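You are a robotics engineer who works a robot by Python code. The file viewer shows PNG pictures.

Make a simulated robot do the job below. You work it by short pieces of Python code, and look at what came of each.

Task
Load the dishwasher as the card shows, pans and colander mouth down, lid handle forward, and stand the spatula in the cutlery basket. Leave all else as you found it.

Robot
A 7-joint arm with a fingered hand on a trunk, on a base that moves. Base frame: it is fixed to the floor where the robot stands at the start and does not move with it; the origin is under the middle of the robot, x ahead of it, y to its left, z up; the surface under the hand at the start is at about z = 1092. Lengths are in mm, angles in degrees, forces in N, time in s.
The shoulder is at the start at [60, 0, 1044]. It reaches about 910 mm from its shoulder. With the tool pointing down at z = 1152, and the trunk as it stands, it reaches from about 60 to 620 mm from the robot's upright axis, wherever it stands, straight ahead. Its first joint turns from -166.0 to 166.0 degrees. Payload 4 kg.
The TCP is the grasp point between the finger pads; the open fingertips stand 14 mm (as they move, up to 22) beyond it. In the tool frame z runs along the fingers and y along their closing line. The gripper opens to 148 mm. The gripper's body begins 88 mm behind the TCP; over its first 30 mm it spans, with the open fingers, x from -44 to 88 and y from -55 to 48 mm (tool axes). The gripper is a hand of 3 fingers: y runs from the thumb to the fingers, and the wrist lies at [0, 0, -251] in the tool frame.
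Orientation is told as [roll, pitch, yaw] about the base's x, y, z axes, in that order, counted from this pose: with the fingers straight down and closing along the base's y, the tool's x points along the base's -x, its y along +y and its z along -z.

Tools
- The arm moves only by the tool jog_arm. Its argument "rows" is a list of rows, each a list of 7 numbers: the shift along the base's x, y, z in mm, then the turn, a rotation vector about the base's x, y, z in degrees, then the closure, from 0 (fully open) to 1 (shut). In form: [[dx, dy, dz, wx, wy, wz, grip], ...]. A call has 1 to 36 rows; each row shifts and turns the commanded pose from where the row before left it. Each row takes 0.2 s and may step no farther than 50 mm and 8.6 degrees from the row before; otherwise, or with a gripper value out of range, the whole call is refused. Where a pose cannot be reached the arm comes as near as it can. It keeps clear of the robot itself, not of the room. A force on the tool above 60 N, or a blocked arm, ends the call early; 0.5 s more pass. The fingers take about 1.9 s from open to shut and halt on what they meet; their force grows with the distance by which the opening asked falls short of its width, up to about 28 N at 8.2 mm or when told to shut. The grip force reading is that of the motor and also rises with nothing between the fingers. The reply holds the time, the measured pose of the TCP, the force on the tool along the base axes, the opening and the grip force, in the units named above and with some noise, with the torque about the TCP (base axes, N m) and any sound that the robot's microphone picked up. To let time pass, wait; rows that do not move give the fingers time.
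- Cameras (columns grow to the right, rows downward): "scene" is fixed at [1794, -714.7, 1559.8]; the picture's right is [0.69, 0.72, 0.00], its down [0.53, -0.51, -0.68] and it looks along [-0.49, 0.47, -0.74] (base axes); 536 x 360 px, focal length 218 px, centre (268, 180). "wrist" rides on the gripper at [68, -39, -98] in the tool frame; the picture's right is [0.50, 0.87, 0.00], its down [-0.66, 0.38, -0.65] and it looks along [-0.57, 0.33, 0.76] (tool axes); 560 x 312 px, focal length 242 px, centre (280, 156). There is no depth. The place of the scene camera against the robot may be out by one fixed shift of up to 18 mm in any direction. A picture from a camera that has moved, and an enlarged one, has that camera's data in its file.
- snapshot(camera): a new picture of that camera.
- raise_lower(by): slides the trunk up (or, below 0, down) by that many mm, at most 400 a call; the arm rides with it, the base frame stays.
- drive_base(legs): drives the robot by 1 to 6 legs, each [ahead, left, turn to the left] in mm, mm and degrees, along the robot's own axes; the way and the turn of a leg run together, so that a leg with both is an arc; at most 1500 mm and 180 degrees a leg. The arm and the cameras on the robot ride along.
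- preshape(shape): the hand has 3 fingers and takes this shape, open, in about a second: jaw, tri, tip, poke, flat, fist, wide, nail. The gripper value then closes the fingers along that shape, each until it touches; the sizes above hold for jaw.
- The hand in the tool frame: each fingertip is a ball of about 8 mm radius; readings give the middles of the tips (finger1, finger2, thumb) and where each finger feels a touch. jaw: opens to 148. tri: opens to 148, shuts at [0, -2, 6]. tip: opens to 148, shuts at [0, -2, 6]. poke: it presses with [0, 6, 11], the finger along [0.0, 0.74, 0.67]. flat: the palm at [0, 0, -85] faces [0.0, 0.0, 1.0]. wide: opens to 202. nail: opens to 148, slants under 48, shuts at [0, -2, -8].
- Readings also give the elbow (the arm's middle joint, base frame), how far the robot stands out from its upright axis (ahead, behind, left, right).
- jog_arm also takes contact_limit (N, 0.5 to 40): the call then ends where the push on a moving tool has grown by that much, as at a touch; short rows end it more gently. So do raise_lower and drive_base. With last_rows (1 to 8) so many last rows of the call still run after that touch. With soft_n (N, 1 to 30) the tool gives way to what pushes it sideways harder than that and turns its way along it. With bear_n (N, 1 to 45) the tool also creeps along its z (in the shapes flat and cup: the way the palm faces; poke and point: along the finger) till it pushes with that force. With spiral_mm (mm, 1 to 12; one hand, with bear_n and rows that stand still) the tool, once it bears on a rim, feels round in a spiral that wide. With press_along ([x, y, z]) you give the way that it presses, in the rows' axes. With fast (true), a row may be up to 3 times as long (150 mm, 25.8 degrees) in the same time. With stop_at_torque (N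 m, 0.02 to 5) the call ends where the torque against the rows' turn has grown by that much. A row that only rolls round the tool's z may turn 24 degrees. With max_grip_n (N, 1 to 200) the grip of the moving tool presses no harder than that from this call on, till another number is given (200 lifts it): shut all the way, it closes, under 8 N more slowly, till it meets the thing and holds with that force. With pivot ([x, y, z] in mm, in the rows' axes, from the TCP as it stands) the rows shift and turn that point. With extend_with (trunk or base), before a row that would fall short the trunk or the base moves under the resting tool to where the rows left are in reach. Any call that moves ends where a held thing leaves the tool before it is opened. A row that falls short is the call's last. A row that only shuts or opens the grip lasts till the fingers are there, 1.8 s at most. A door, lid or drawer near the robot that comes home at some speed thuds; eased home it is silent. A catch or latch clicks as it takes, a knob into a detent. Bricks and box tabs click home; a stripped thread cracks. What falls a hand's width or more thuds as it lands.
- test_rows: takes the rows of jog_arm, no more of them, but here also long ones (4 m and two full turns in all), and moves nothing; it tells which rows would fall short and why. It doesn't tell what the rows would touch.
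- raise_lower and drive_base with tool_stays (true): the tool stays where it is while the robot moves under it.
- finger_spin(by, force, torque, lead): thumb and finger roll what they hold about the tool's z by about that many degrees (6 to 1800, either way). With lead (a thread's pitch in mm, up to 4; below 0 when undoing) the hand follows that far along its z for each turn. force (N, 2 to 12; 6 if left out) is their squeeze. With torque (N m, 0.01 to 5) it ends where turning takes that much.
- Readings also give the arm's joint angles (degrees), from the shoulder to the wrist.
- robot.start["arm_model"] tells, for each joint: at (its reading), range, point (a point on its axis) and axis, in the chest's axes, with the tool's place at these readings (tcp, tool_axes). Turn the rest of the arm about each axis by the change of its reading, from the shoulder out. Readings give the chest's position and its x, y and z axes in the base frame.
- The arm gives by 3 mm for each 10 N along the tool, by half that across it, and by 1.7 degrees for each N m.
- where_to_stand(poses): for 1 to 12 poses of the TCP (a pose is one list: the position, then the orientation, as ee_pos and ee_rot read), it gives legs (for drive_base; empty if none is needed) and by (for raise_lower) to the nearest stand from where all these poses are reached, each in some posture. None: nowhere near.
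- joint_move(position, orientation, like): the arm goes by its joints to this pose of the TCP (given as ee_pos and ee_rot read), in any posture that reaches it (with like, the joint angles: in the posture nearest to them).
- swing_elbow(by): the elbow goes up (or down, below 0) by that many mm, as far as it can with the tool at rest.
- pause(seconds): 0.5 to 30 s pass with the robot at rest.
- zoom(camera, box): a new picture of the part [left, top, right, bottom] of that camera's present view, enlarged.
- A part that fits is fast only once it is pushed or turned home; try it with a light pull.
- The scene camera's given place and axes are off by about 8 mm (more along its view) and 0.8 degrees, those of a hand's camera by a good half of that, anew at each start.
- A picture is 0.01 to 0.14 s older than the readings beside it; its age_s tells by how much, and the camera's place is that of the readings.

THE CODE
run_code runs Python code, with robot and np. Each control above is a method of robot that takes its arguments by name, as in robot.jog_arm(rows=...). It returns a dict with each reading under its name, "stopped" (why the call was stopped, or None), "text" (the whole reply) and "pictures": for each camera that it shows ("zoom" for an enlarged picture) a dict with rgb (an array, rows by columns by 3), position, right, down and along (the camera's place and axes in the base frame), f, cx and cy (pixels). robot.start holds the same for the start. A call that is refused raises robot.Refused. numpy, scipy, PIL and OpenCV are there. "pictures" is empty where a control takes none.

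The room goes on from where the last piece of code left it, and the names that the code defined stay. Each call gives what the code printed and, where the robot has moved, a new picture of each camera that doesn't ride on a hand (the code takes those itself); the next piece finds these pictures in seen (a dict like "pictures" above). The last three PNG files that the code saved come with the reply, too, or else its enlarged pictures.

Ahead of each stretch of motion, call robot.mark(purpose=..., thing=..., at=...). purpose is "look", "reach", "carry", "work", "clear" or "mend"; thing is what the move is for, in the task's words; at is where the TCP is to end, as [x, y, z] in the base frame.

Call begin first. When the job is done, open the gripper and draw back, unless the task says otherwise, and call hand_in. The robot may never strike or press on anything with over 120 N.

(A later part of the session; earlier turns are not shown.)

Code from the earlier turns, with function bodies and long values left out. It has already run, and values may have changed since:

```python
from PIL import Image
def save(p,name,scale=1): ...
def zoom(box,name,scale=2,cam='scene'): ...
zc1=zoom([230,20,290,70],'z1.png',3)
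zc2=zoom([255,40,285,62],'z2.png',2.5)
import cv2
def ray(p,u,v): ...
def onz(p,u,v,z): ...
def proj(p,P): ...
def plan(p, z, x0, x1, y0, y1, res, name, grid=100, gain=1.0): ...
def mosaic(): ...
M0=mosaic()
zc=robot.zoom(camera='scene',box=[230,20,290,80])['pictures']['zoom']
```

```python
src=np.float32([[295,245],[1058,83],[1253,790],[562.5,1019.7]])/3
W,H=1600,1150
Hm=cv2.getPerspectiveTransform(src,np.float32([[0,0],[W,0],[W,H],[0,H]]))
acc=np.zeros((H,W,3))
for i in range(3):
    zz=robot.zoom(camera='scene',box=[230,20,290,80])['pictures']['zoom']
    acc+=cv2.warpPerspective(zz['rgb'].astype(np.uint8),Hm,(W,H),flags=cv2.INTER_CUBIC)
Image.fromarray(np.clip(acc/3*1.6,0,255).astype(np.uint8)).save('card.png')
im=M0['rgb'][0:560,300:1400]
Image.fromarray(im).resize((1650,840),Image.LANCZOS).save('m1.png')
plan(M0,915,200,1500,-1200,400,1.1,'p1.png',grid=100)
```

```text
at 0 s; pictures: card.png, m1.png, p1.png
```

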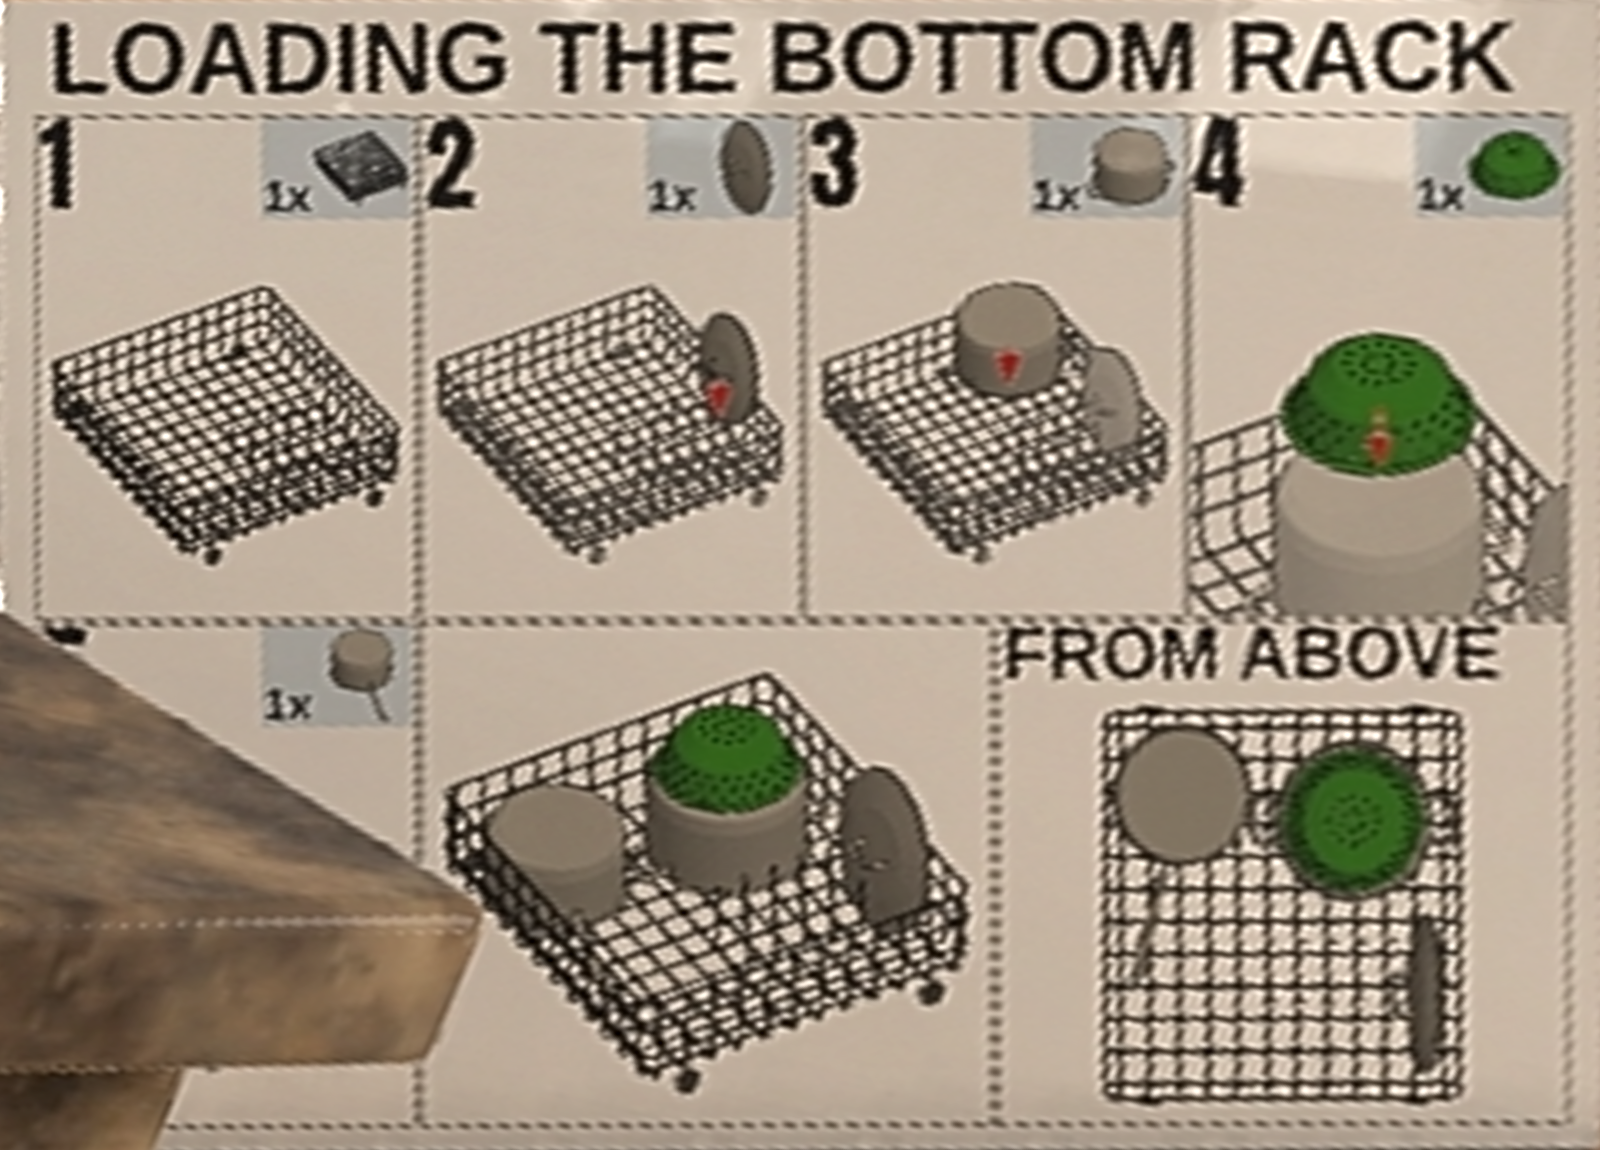

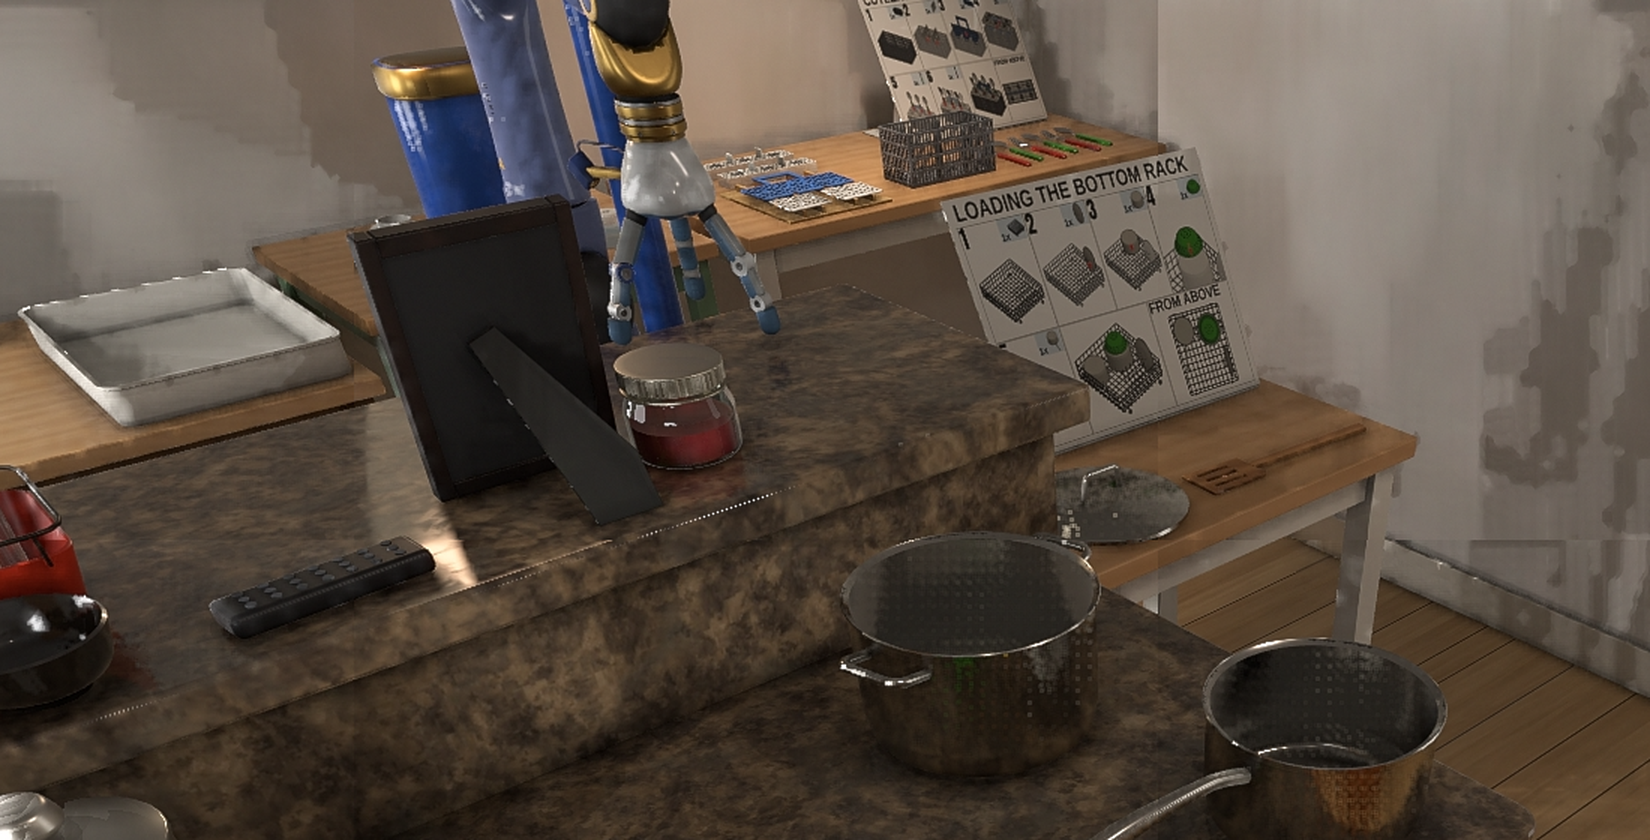

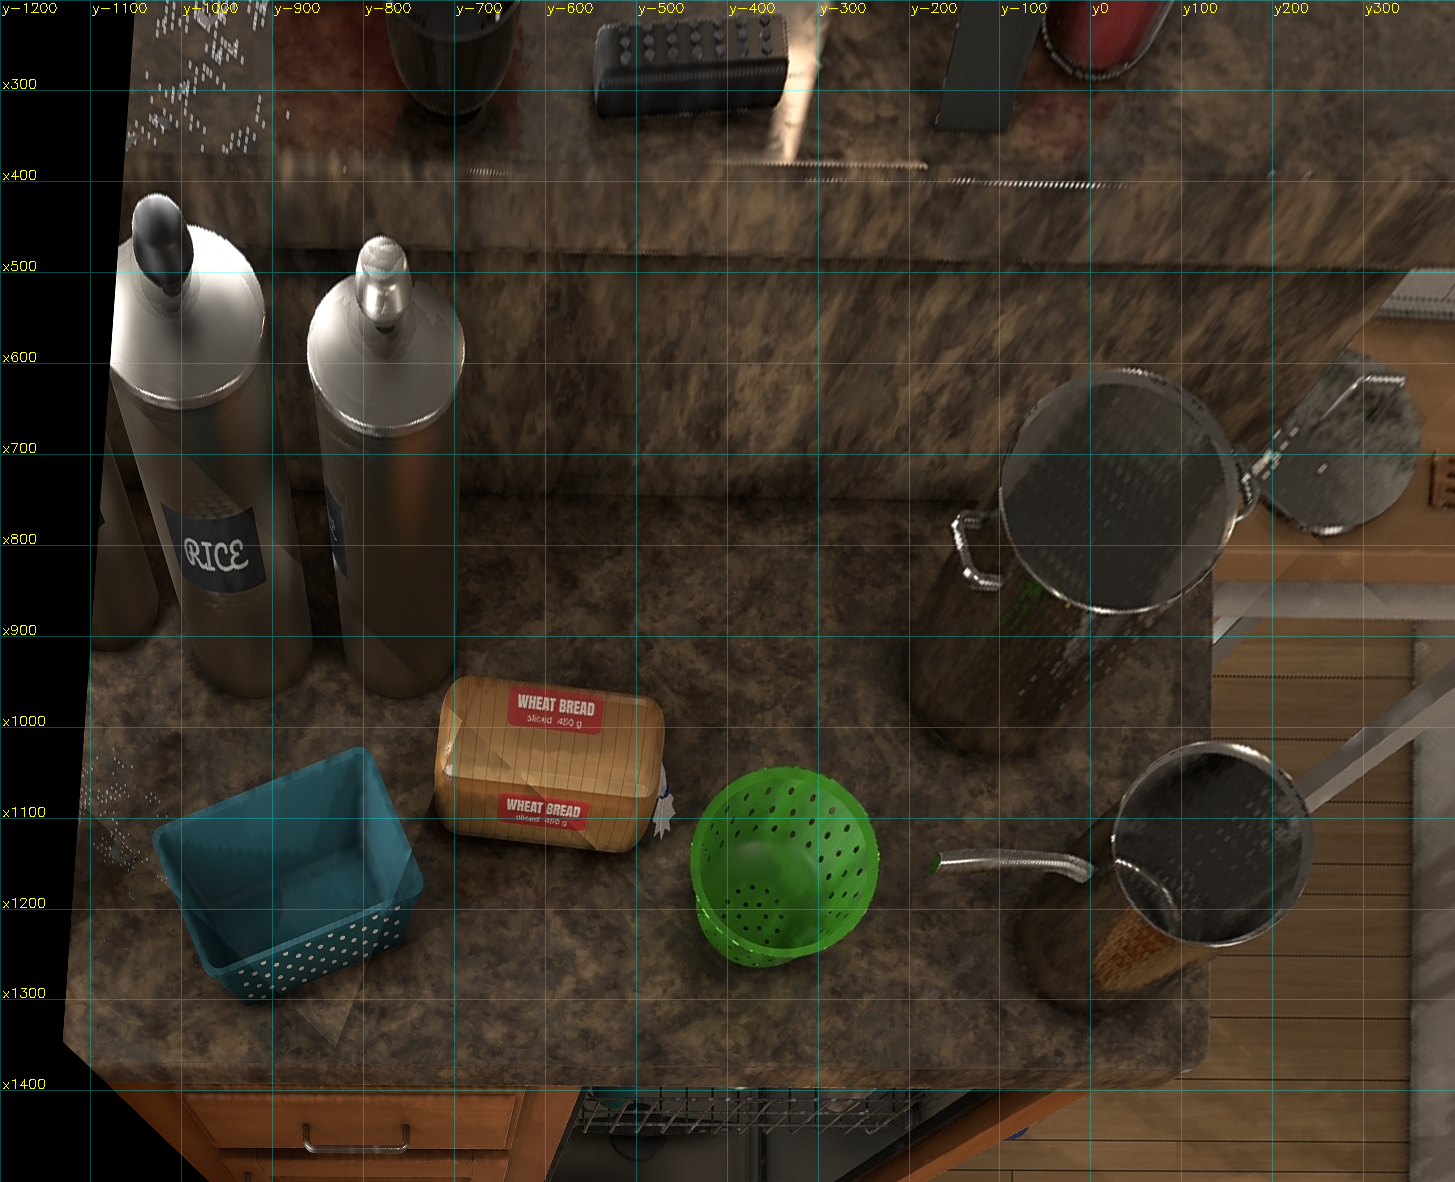

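```python
plan(M0,800,-1800,1500,-1200,2200,2.5,'p1.png',grid=200,gain=1.3)
za=zoom([60,0,200,93],'z1.png',3)
zb=zoom([170,0,290,80],'z2.png',3)
```

```text
at 0 s; pictures: p1.png, z1.png, z2.png
```

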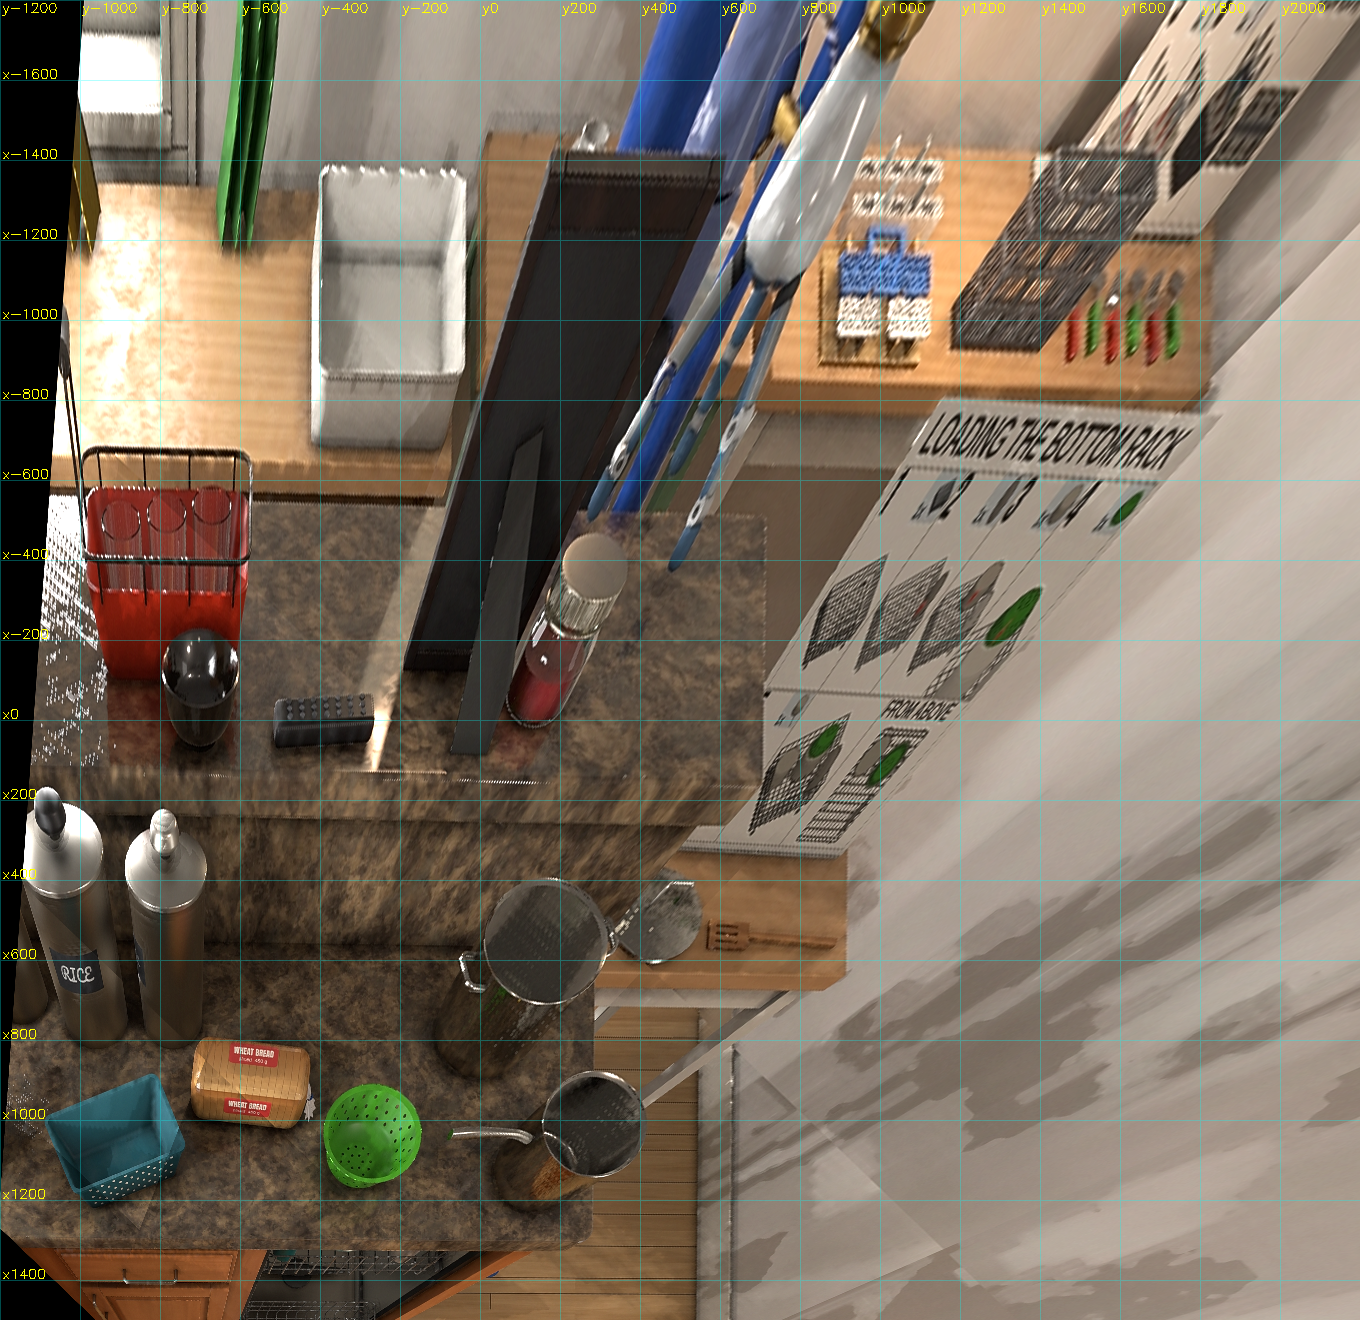

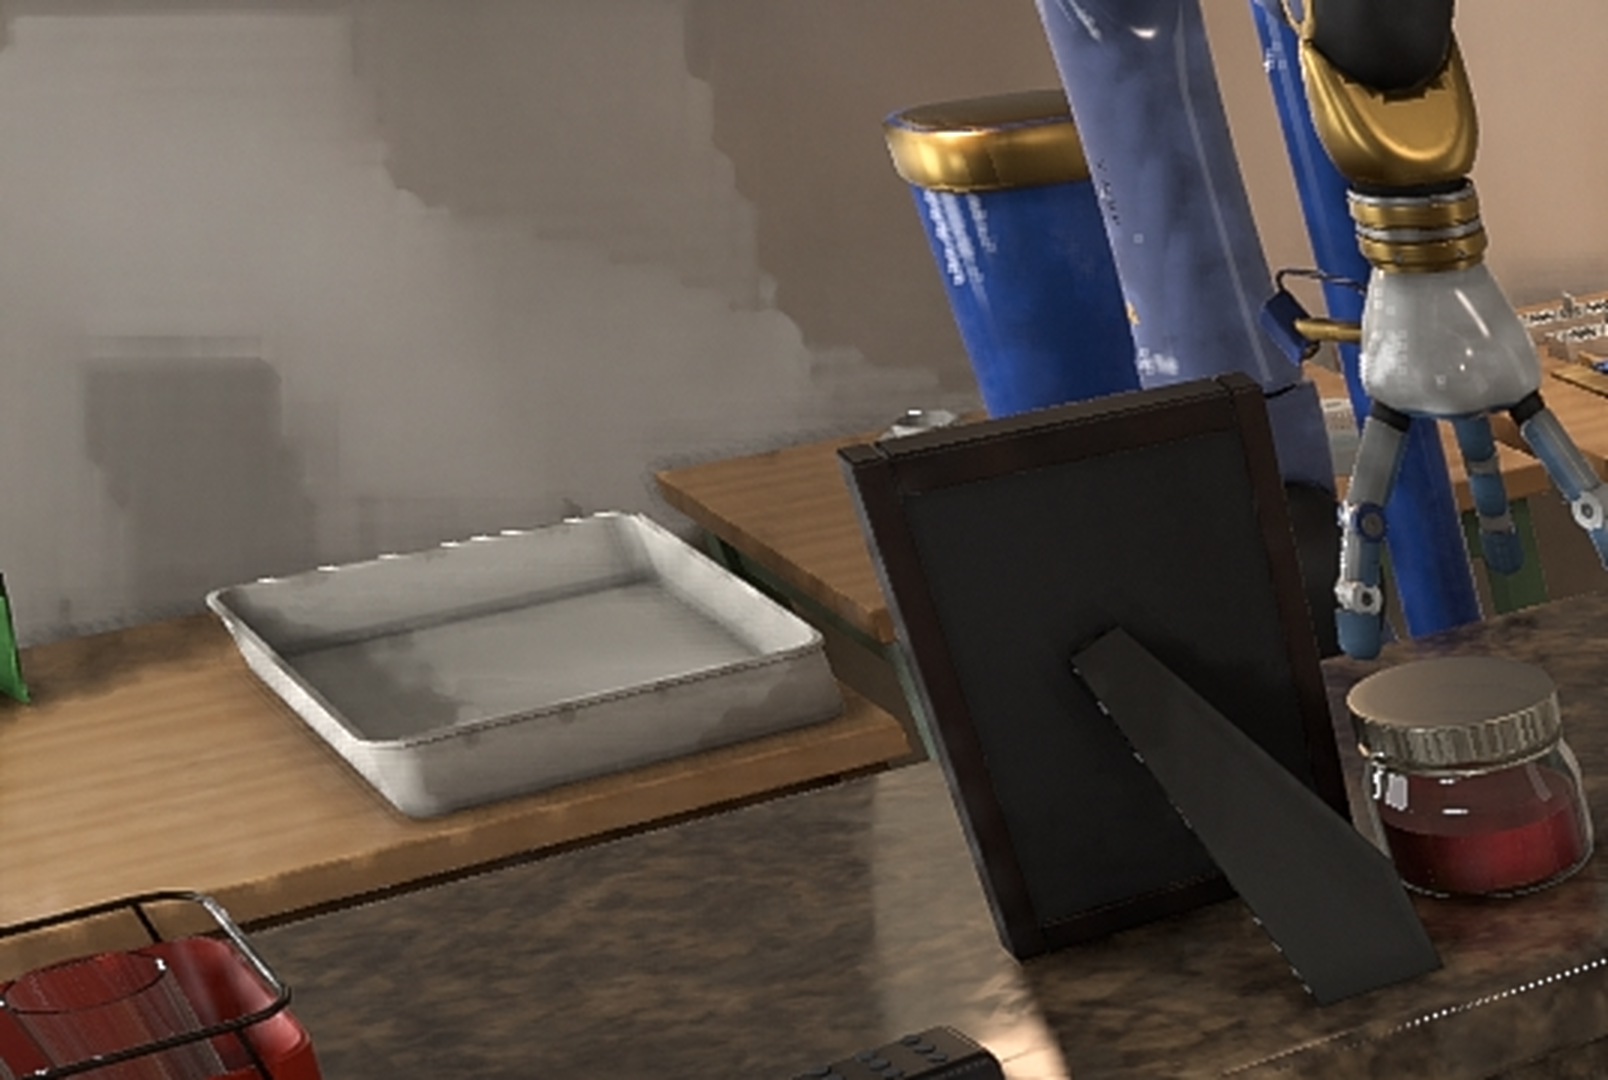

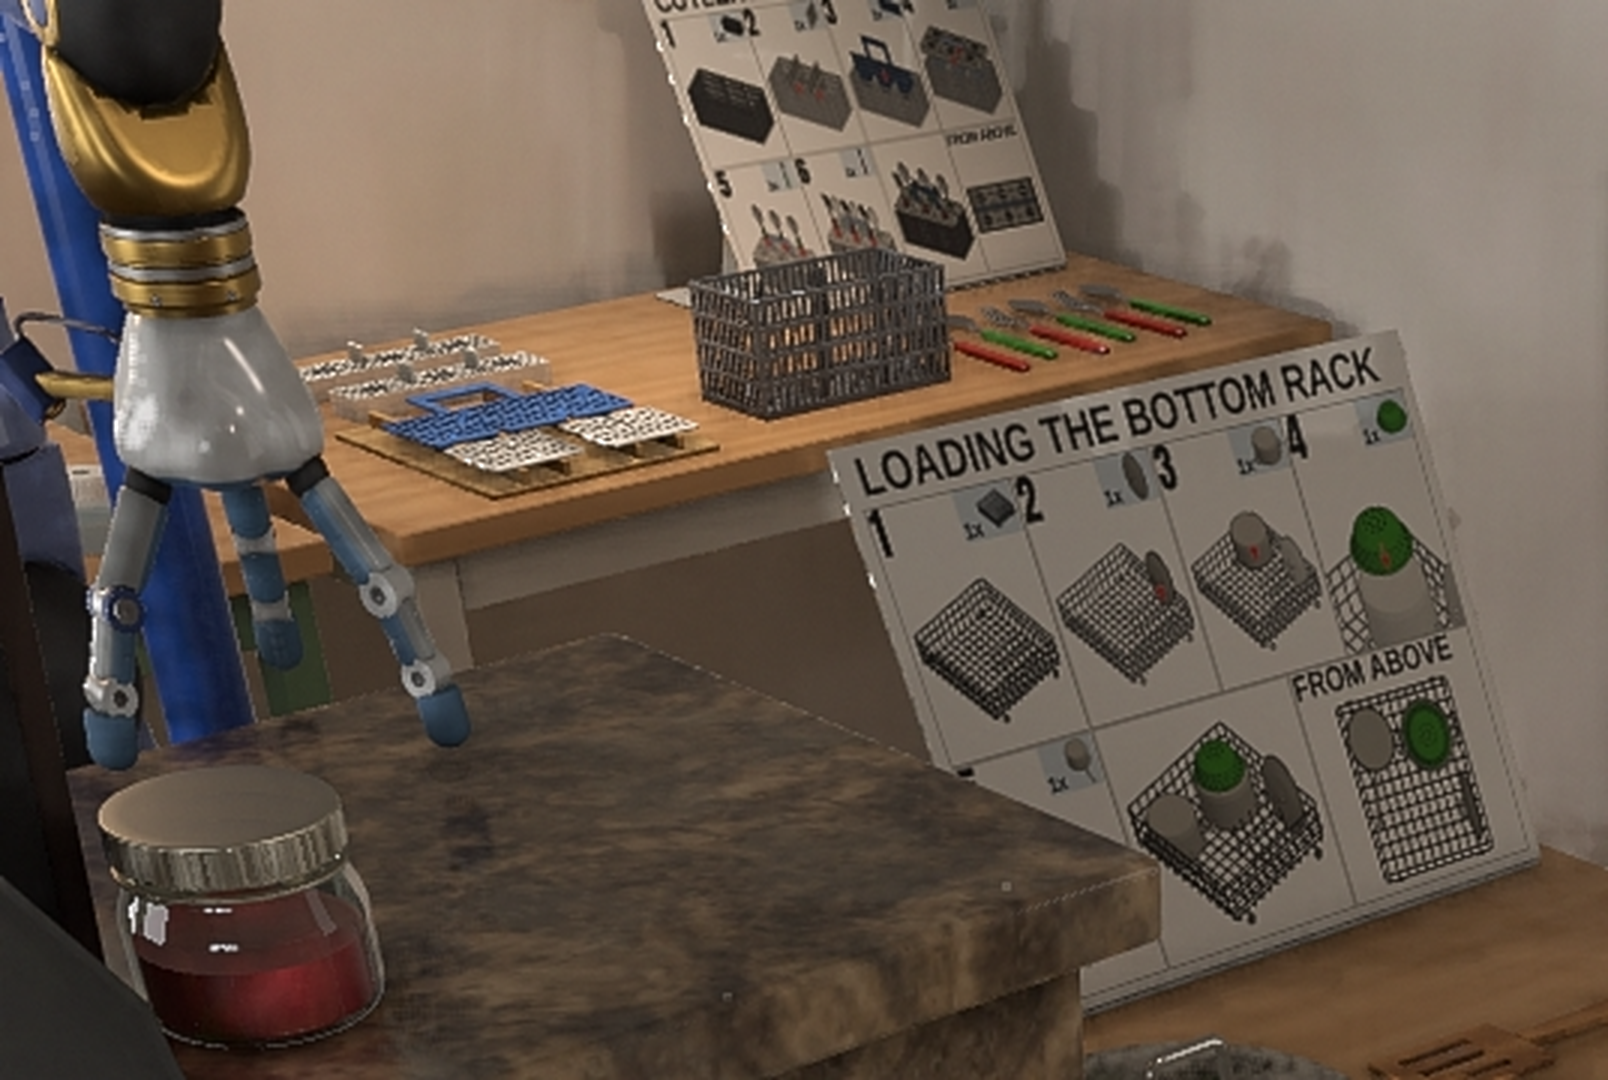

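```python
def wmosaic(n=3):
    Wd,Hd=560,312
    big=np.zeros((Hd*n,Wd*n,3),np.uint8)
    for i in range(n):
        for j in range(n):
            z=robot.zoom(camera='wrist',box=[j*Wd/n,i*Hd/n,(j+1)*Wd/n,(i+1)*Hd/n])['pictures']['zoom']
            big[i*Hd:(i+1)*Hd,j*Wd:(j+1)*Wd]=z['rgb']
            if i==0 and j==0: z0=z
    m=dict(z0); m['rgb']=big; return m
W0=wmosaic(4)
print({k:v for k,v in W0.items() if k!='rgb'})
save(W0,'w.png',0.75)
plan(W0,800,-200,1200,-100,1300,1.2,'p1.png',grid=100,gain=1.3)
plan(M0,800,-200,1200,-100,1300,1.2,'p2.png',grid=100,gain=1.3)
```

```text
{'position': array([ 326.6,  -63.3, 1215.2]), 'right': array([-4.992e-01,  8.665e-01, -6.000e-04]), 'down': array([0.6544, 0.3774, 0.6552]), 'along': array([ 0.5679,  0.3268, -0.7555]), 'f': 966.5, 'cx': 1120.0, 'cy': 624.0, 'age_s': 0.044}
at 0 s; pictures: w.png, p1.png, p2.png
```

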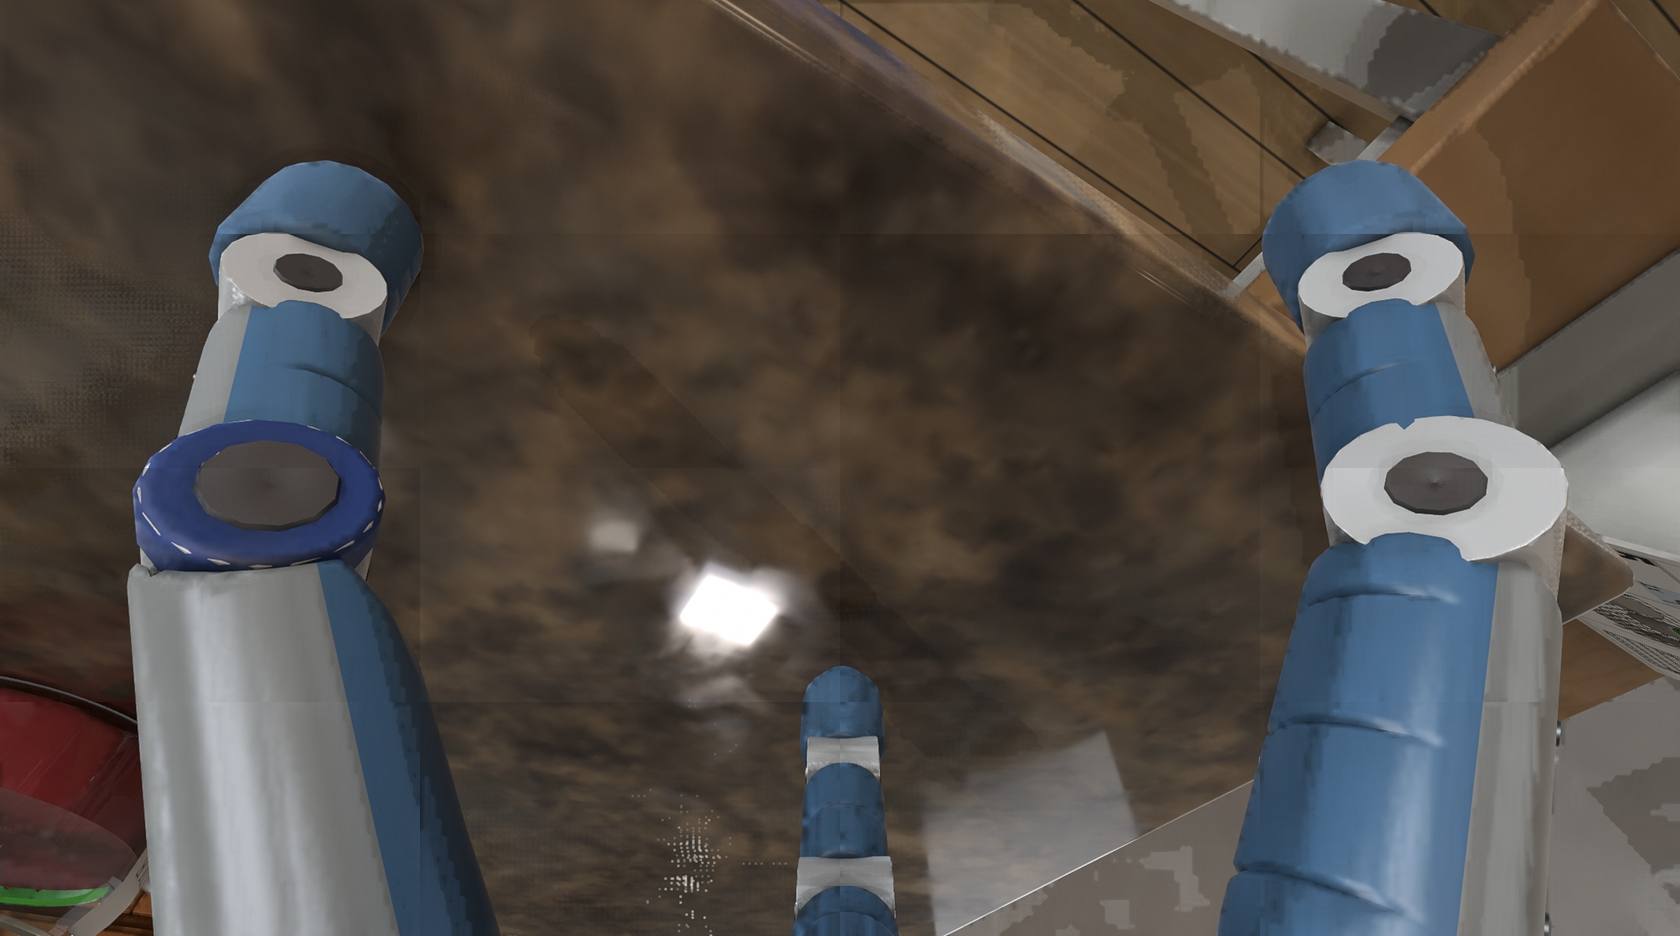

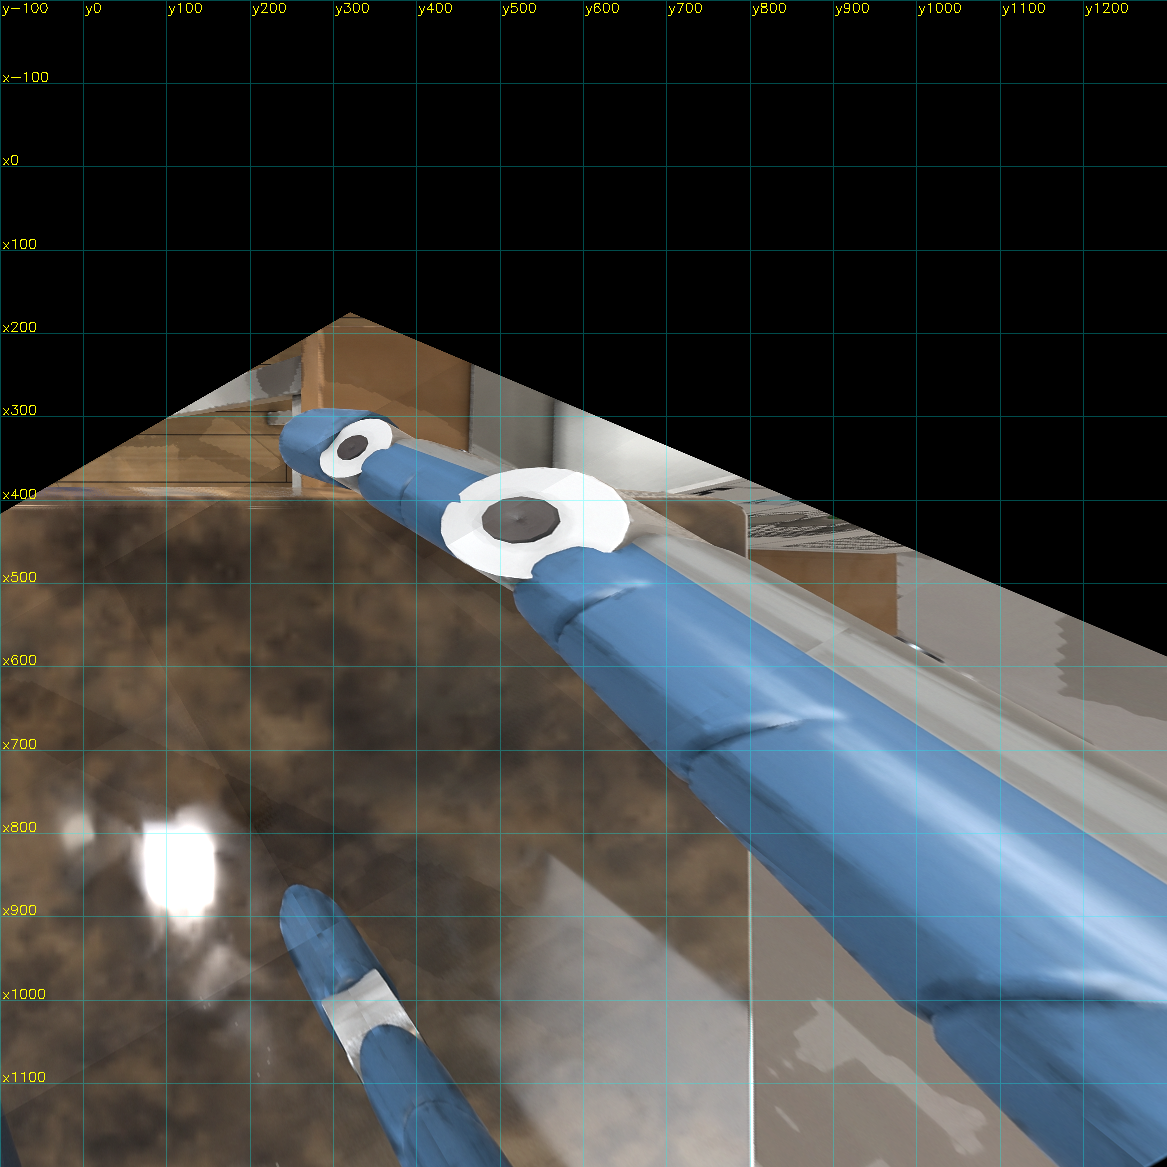

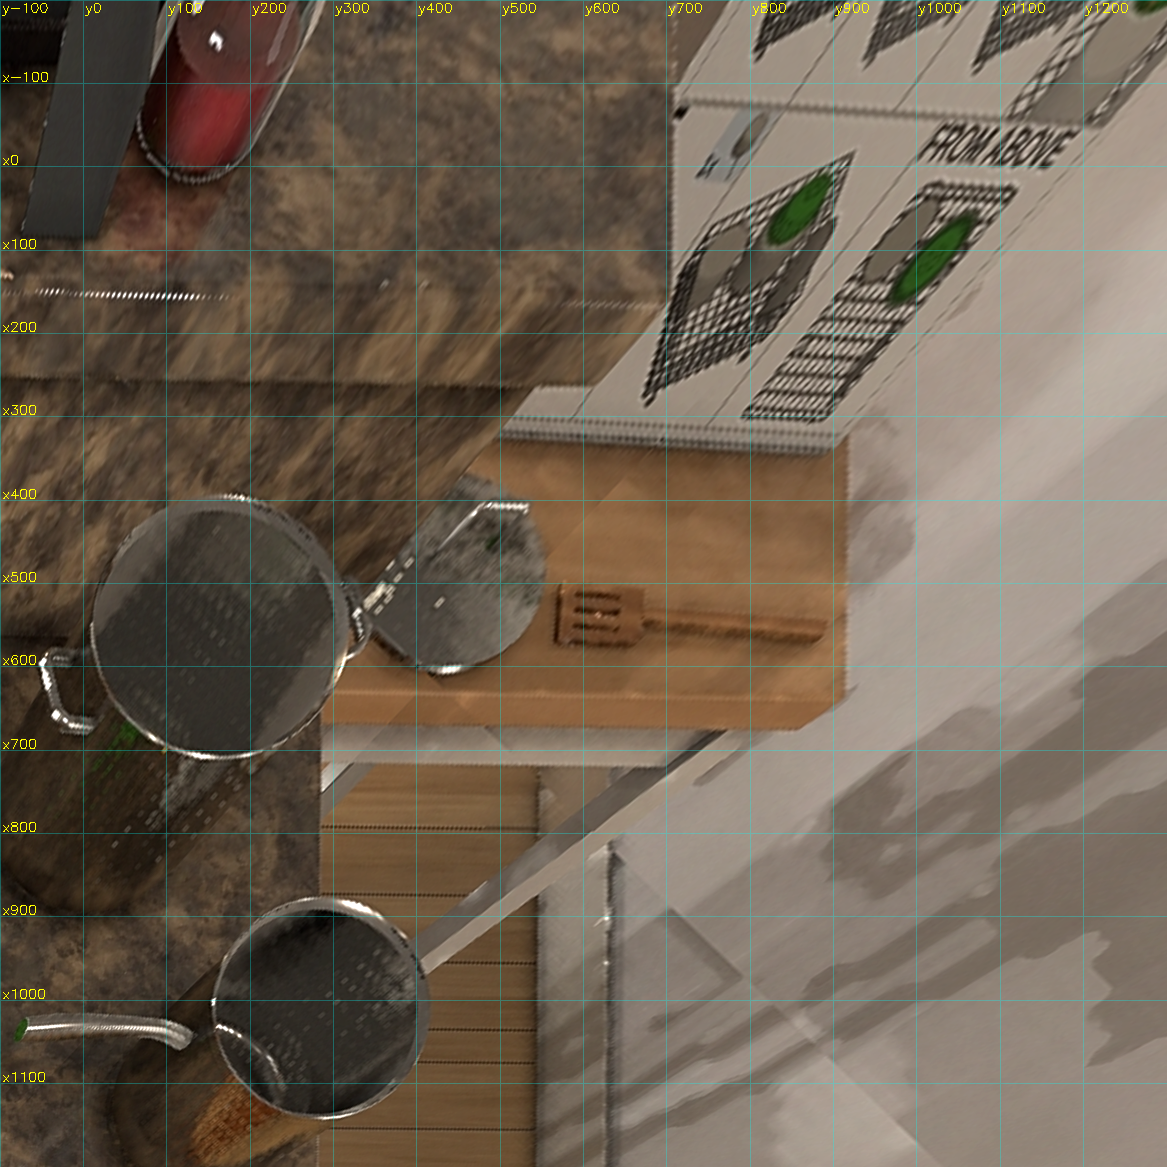

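```python
zp=zoom([208,84,268,132],'z1.png',3)
zs=zoom([252,100,322,148],'z2.png',3)
zk=zoom([198,138,258,182],'z3.png',3)
for z in (zp,zs,zk): print(z['f'],z['cx'],z['cy'])
```

```text
1636.3 493.0 720.0
1636.3 125.5 600.0
1785.1 595.3 343.6
at 0 s; pictures: z1.png, z2.png, z3.png
```

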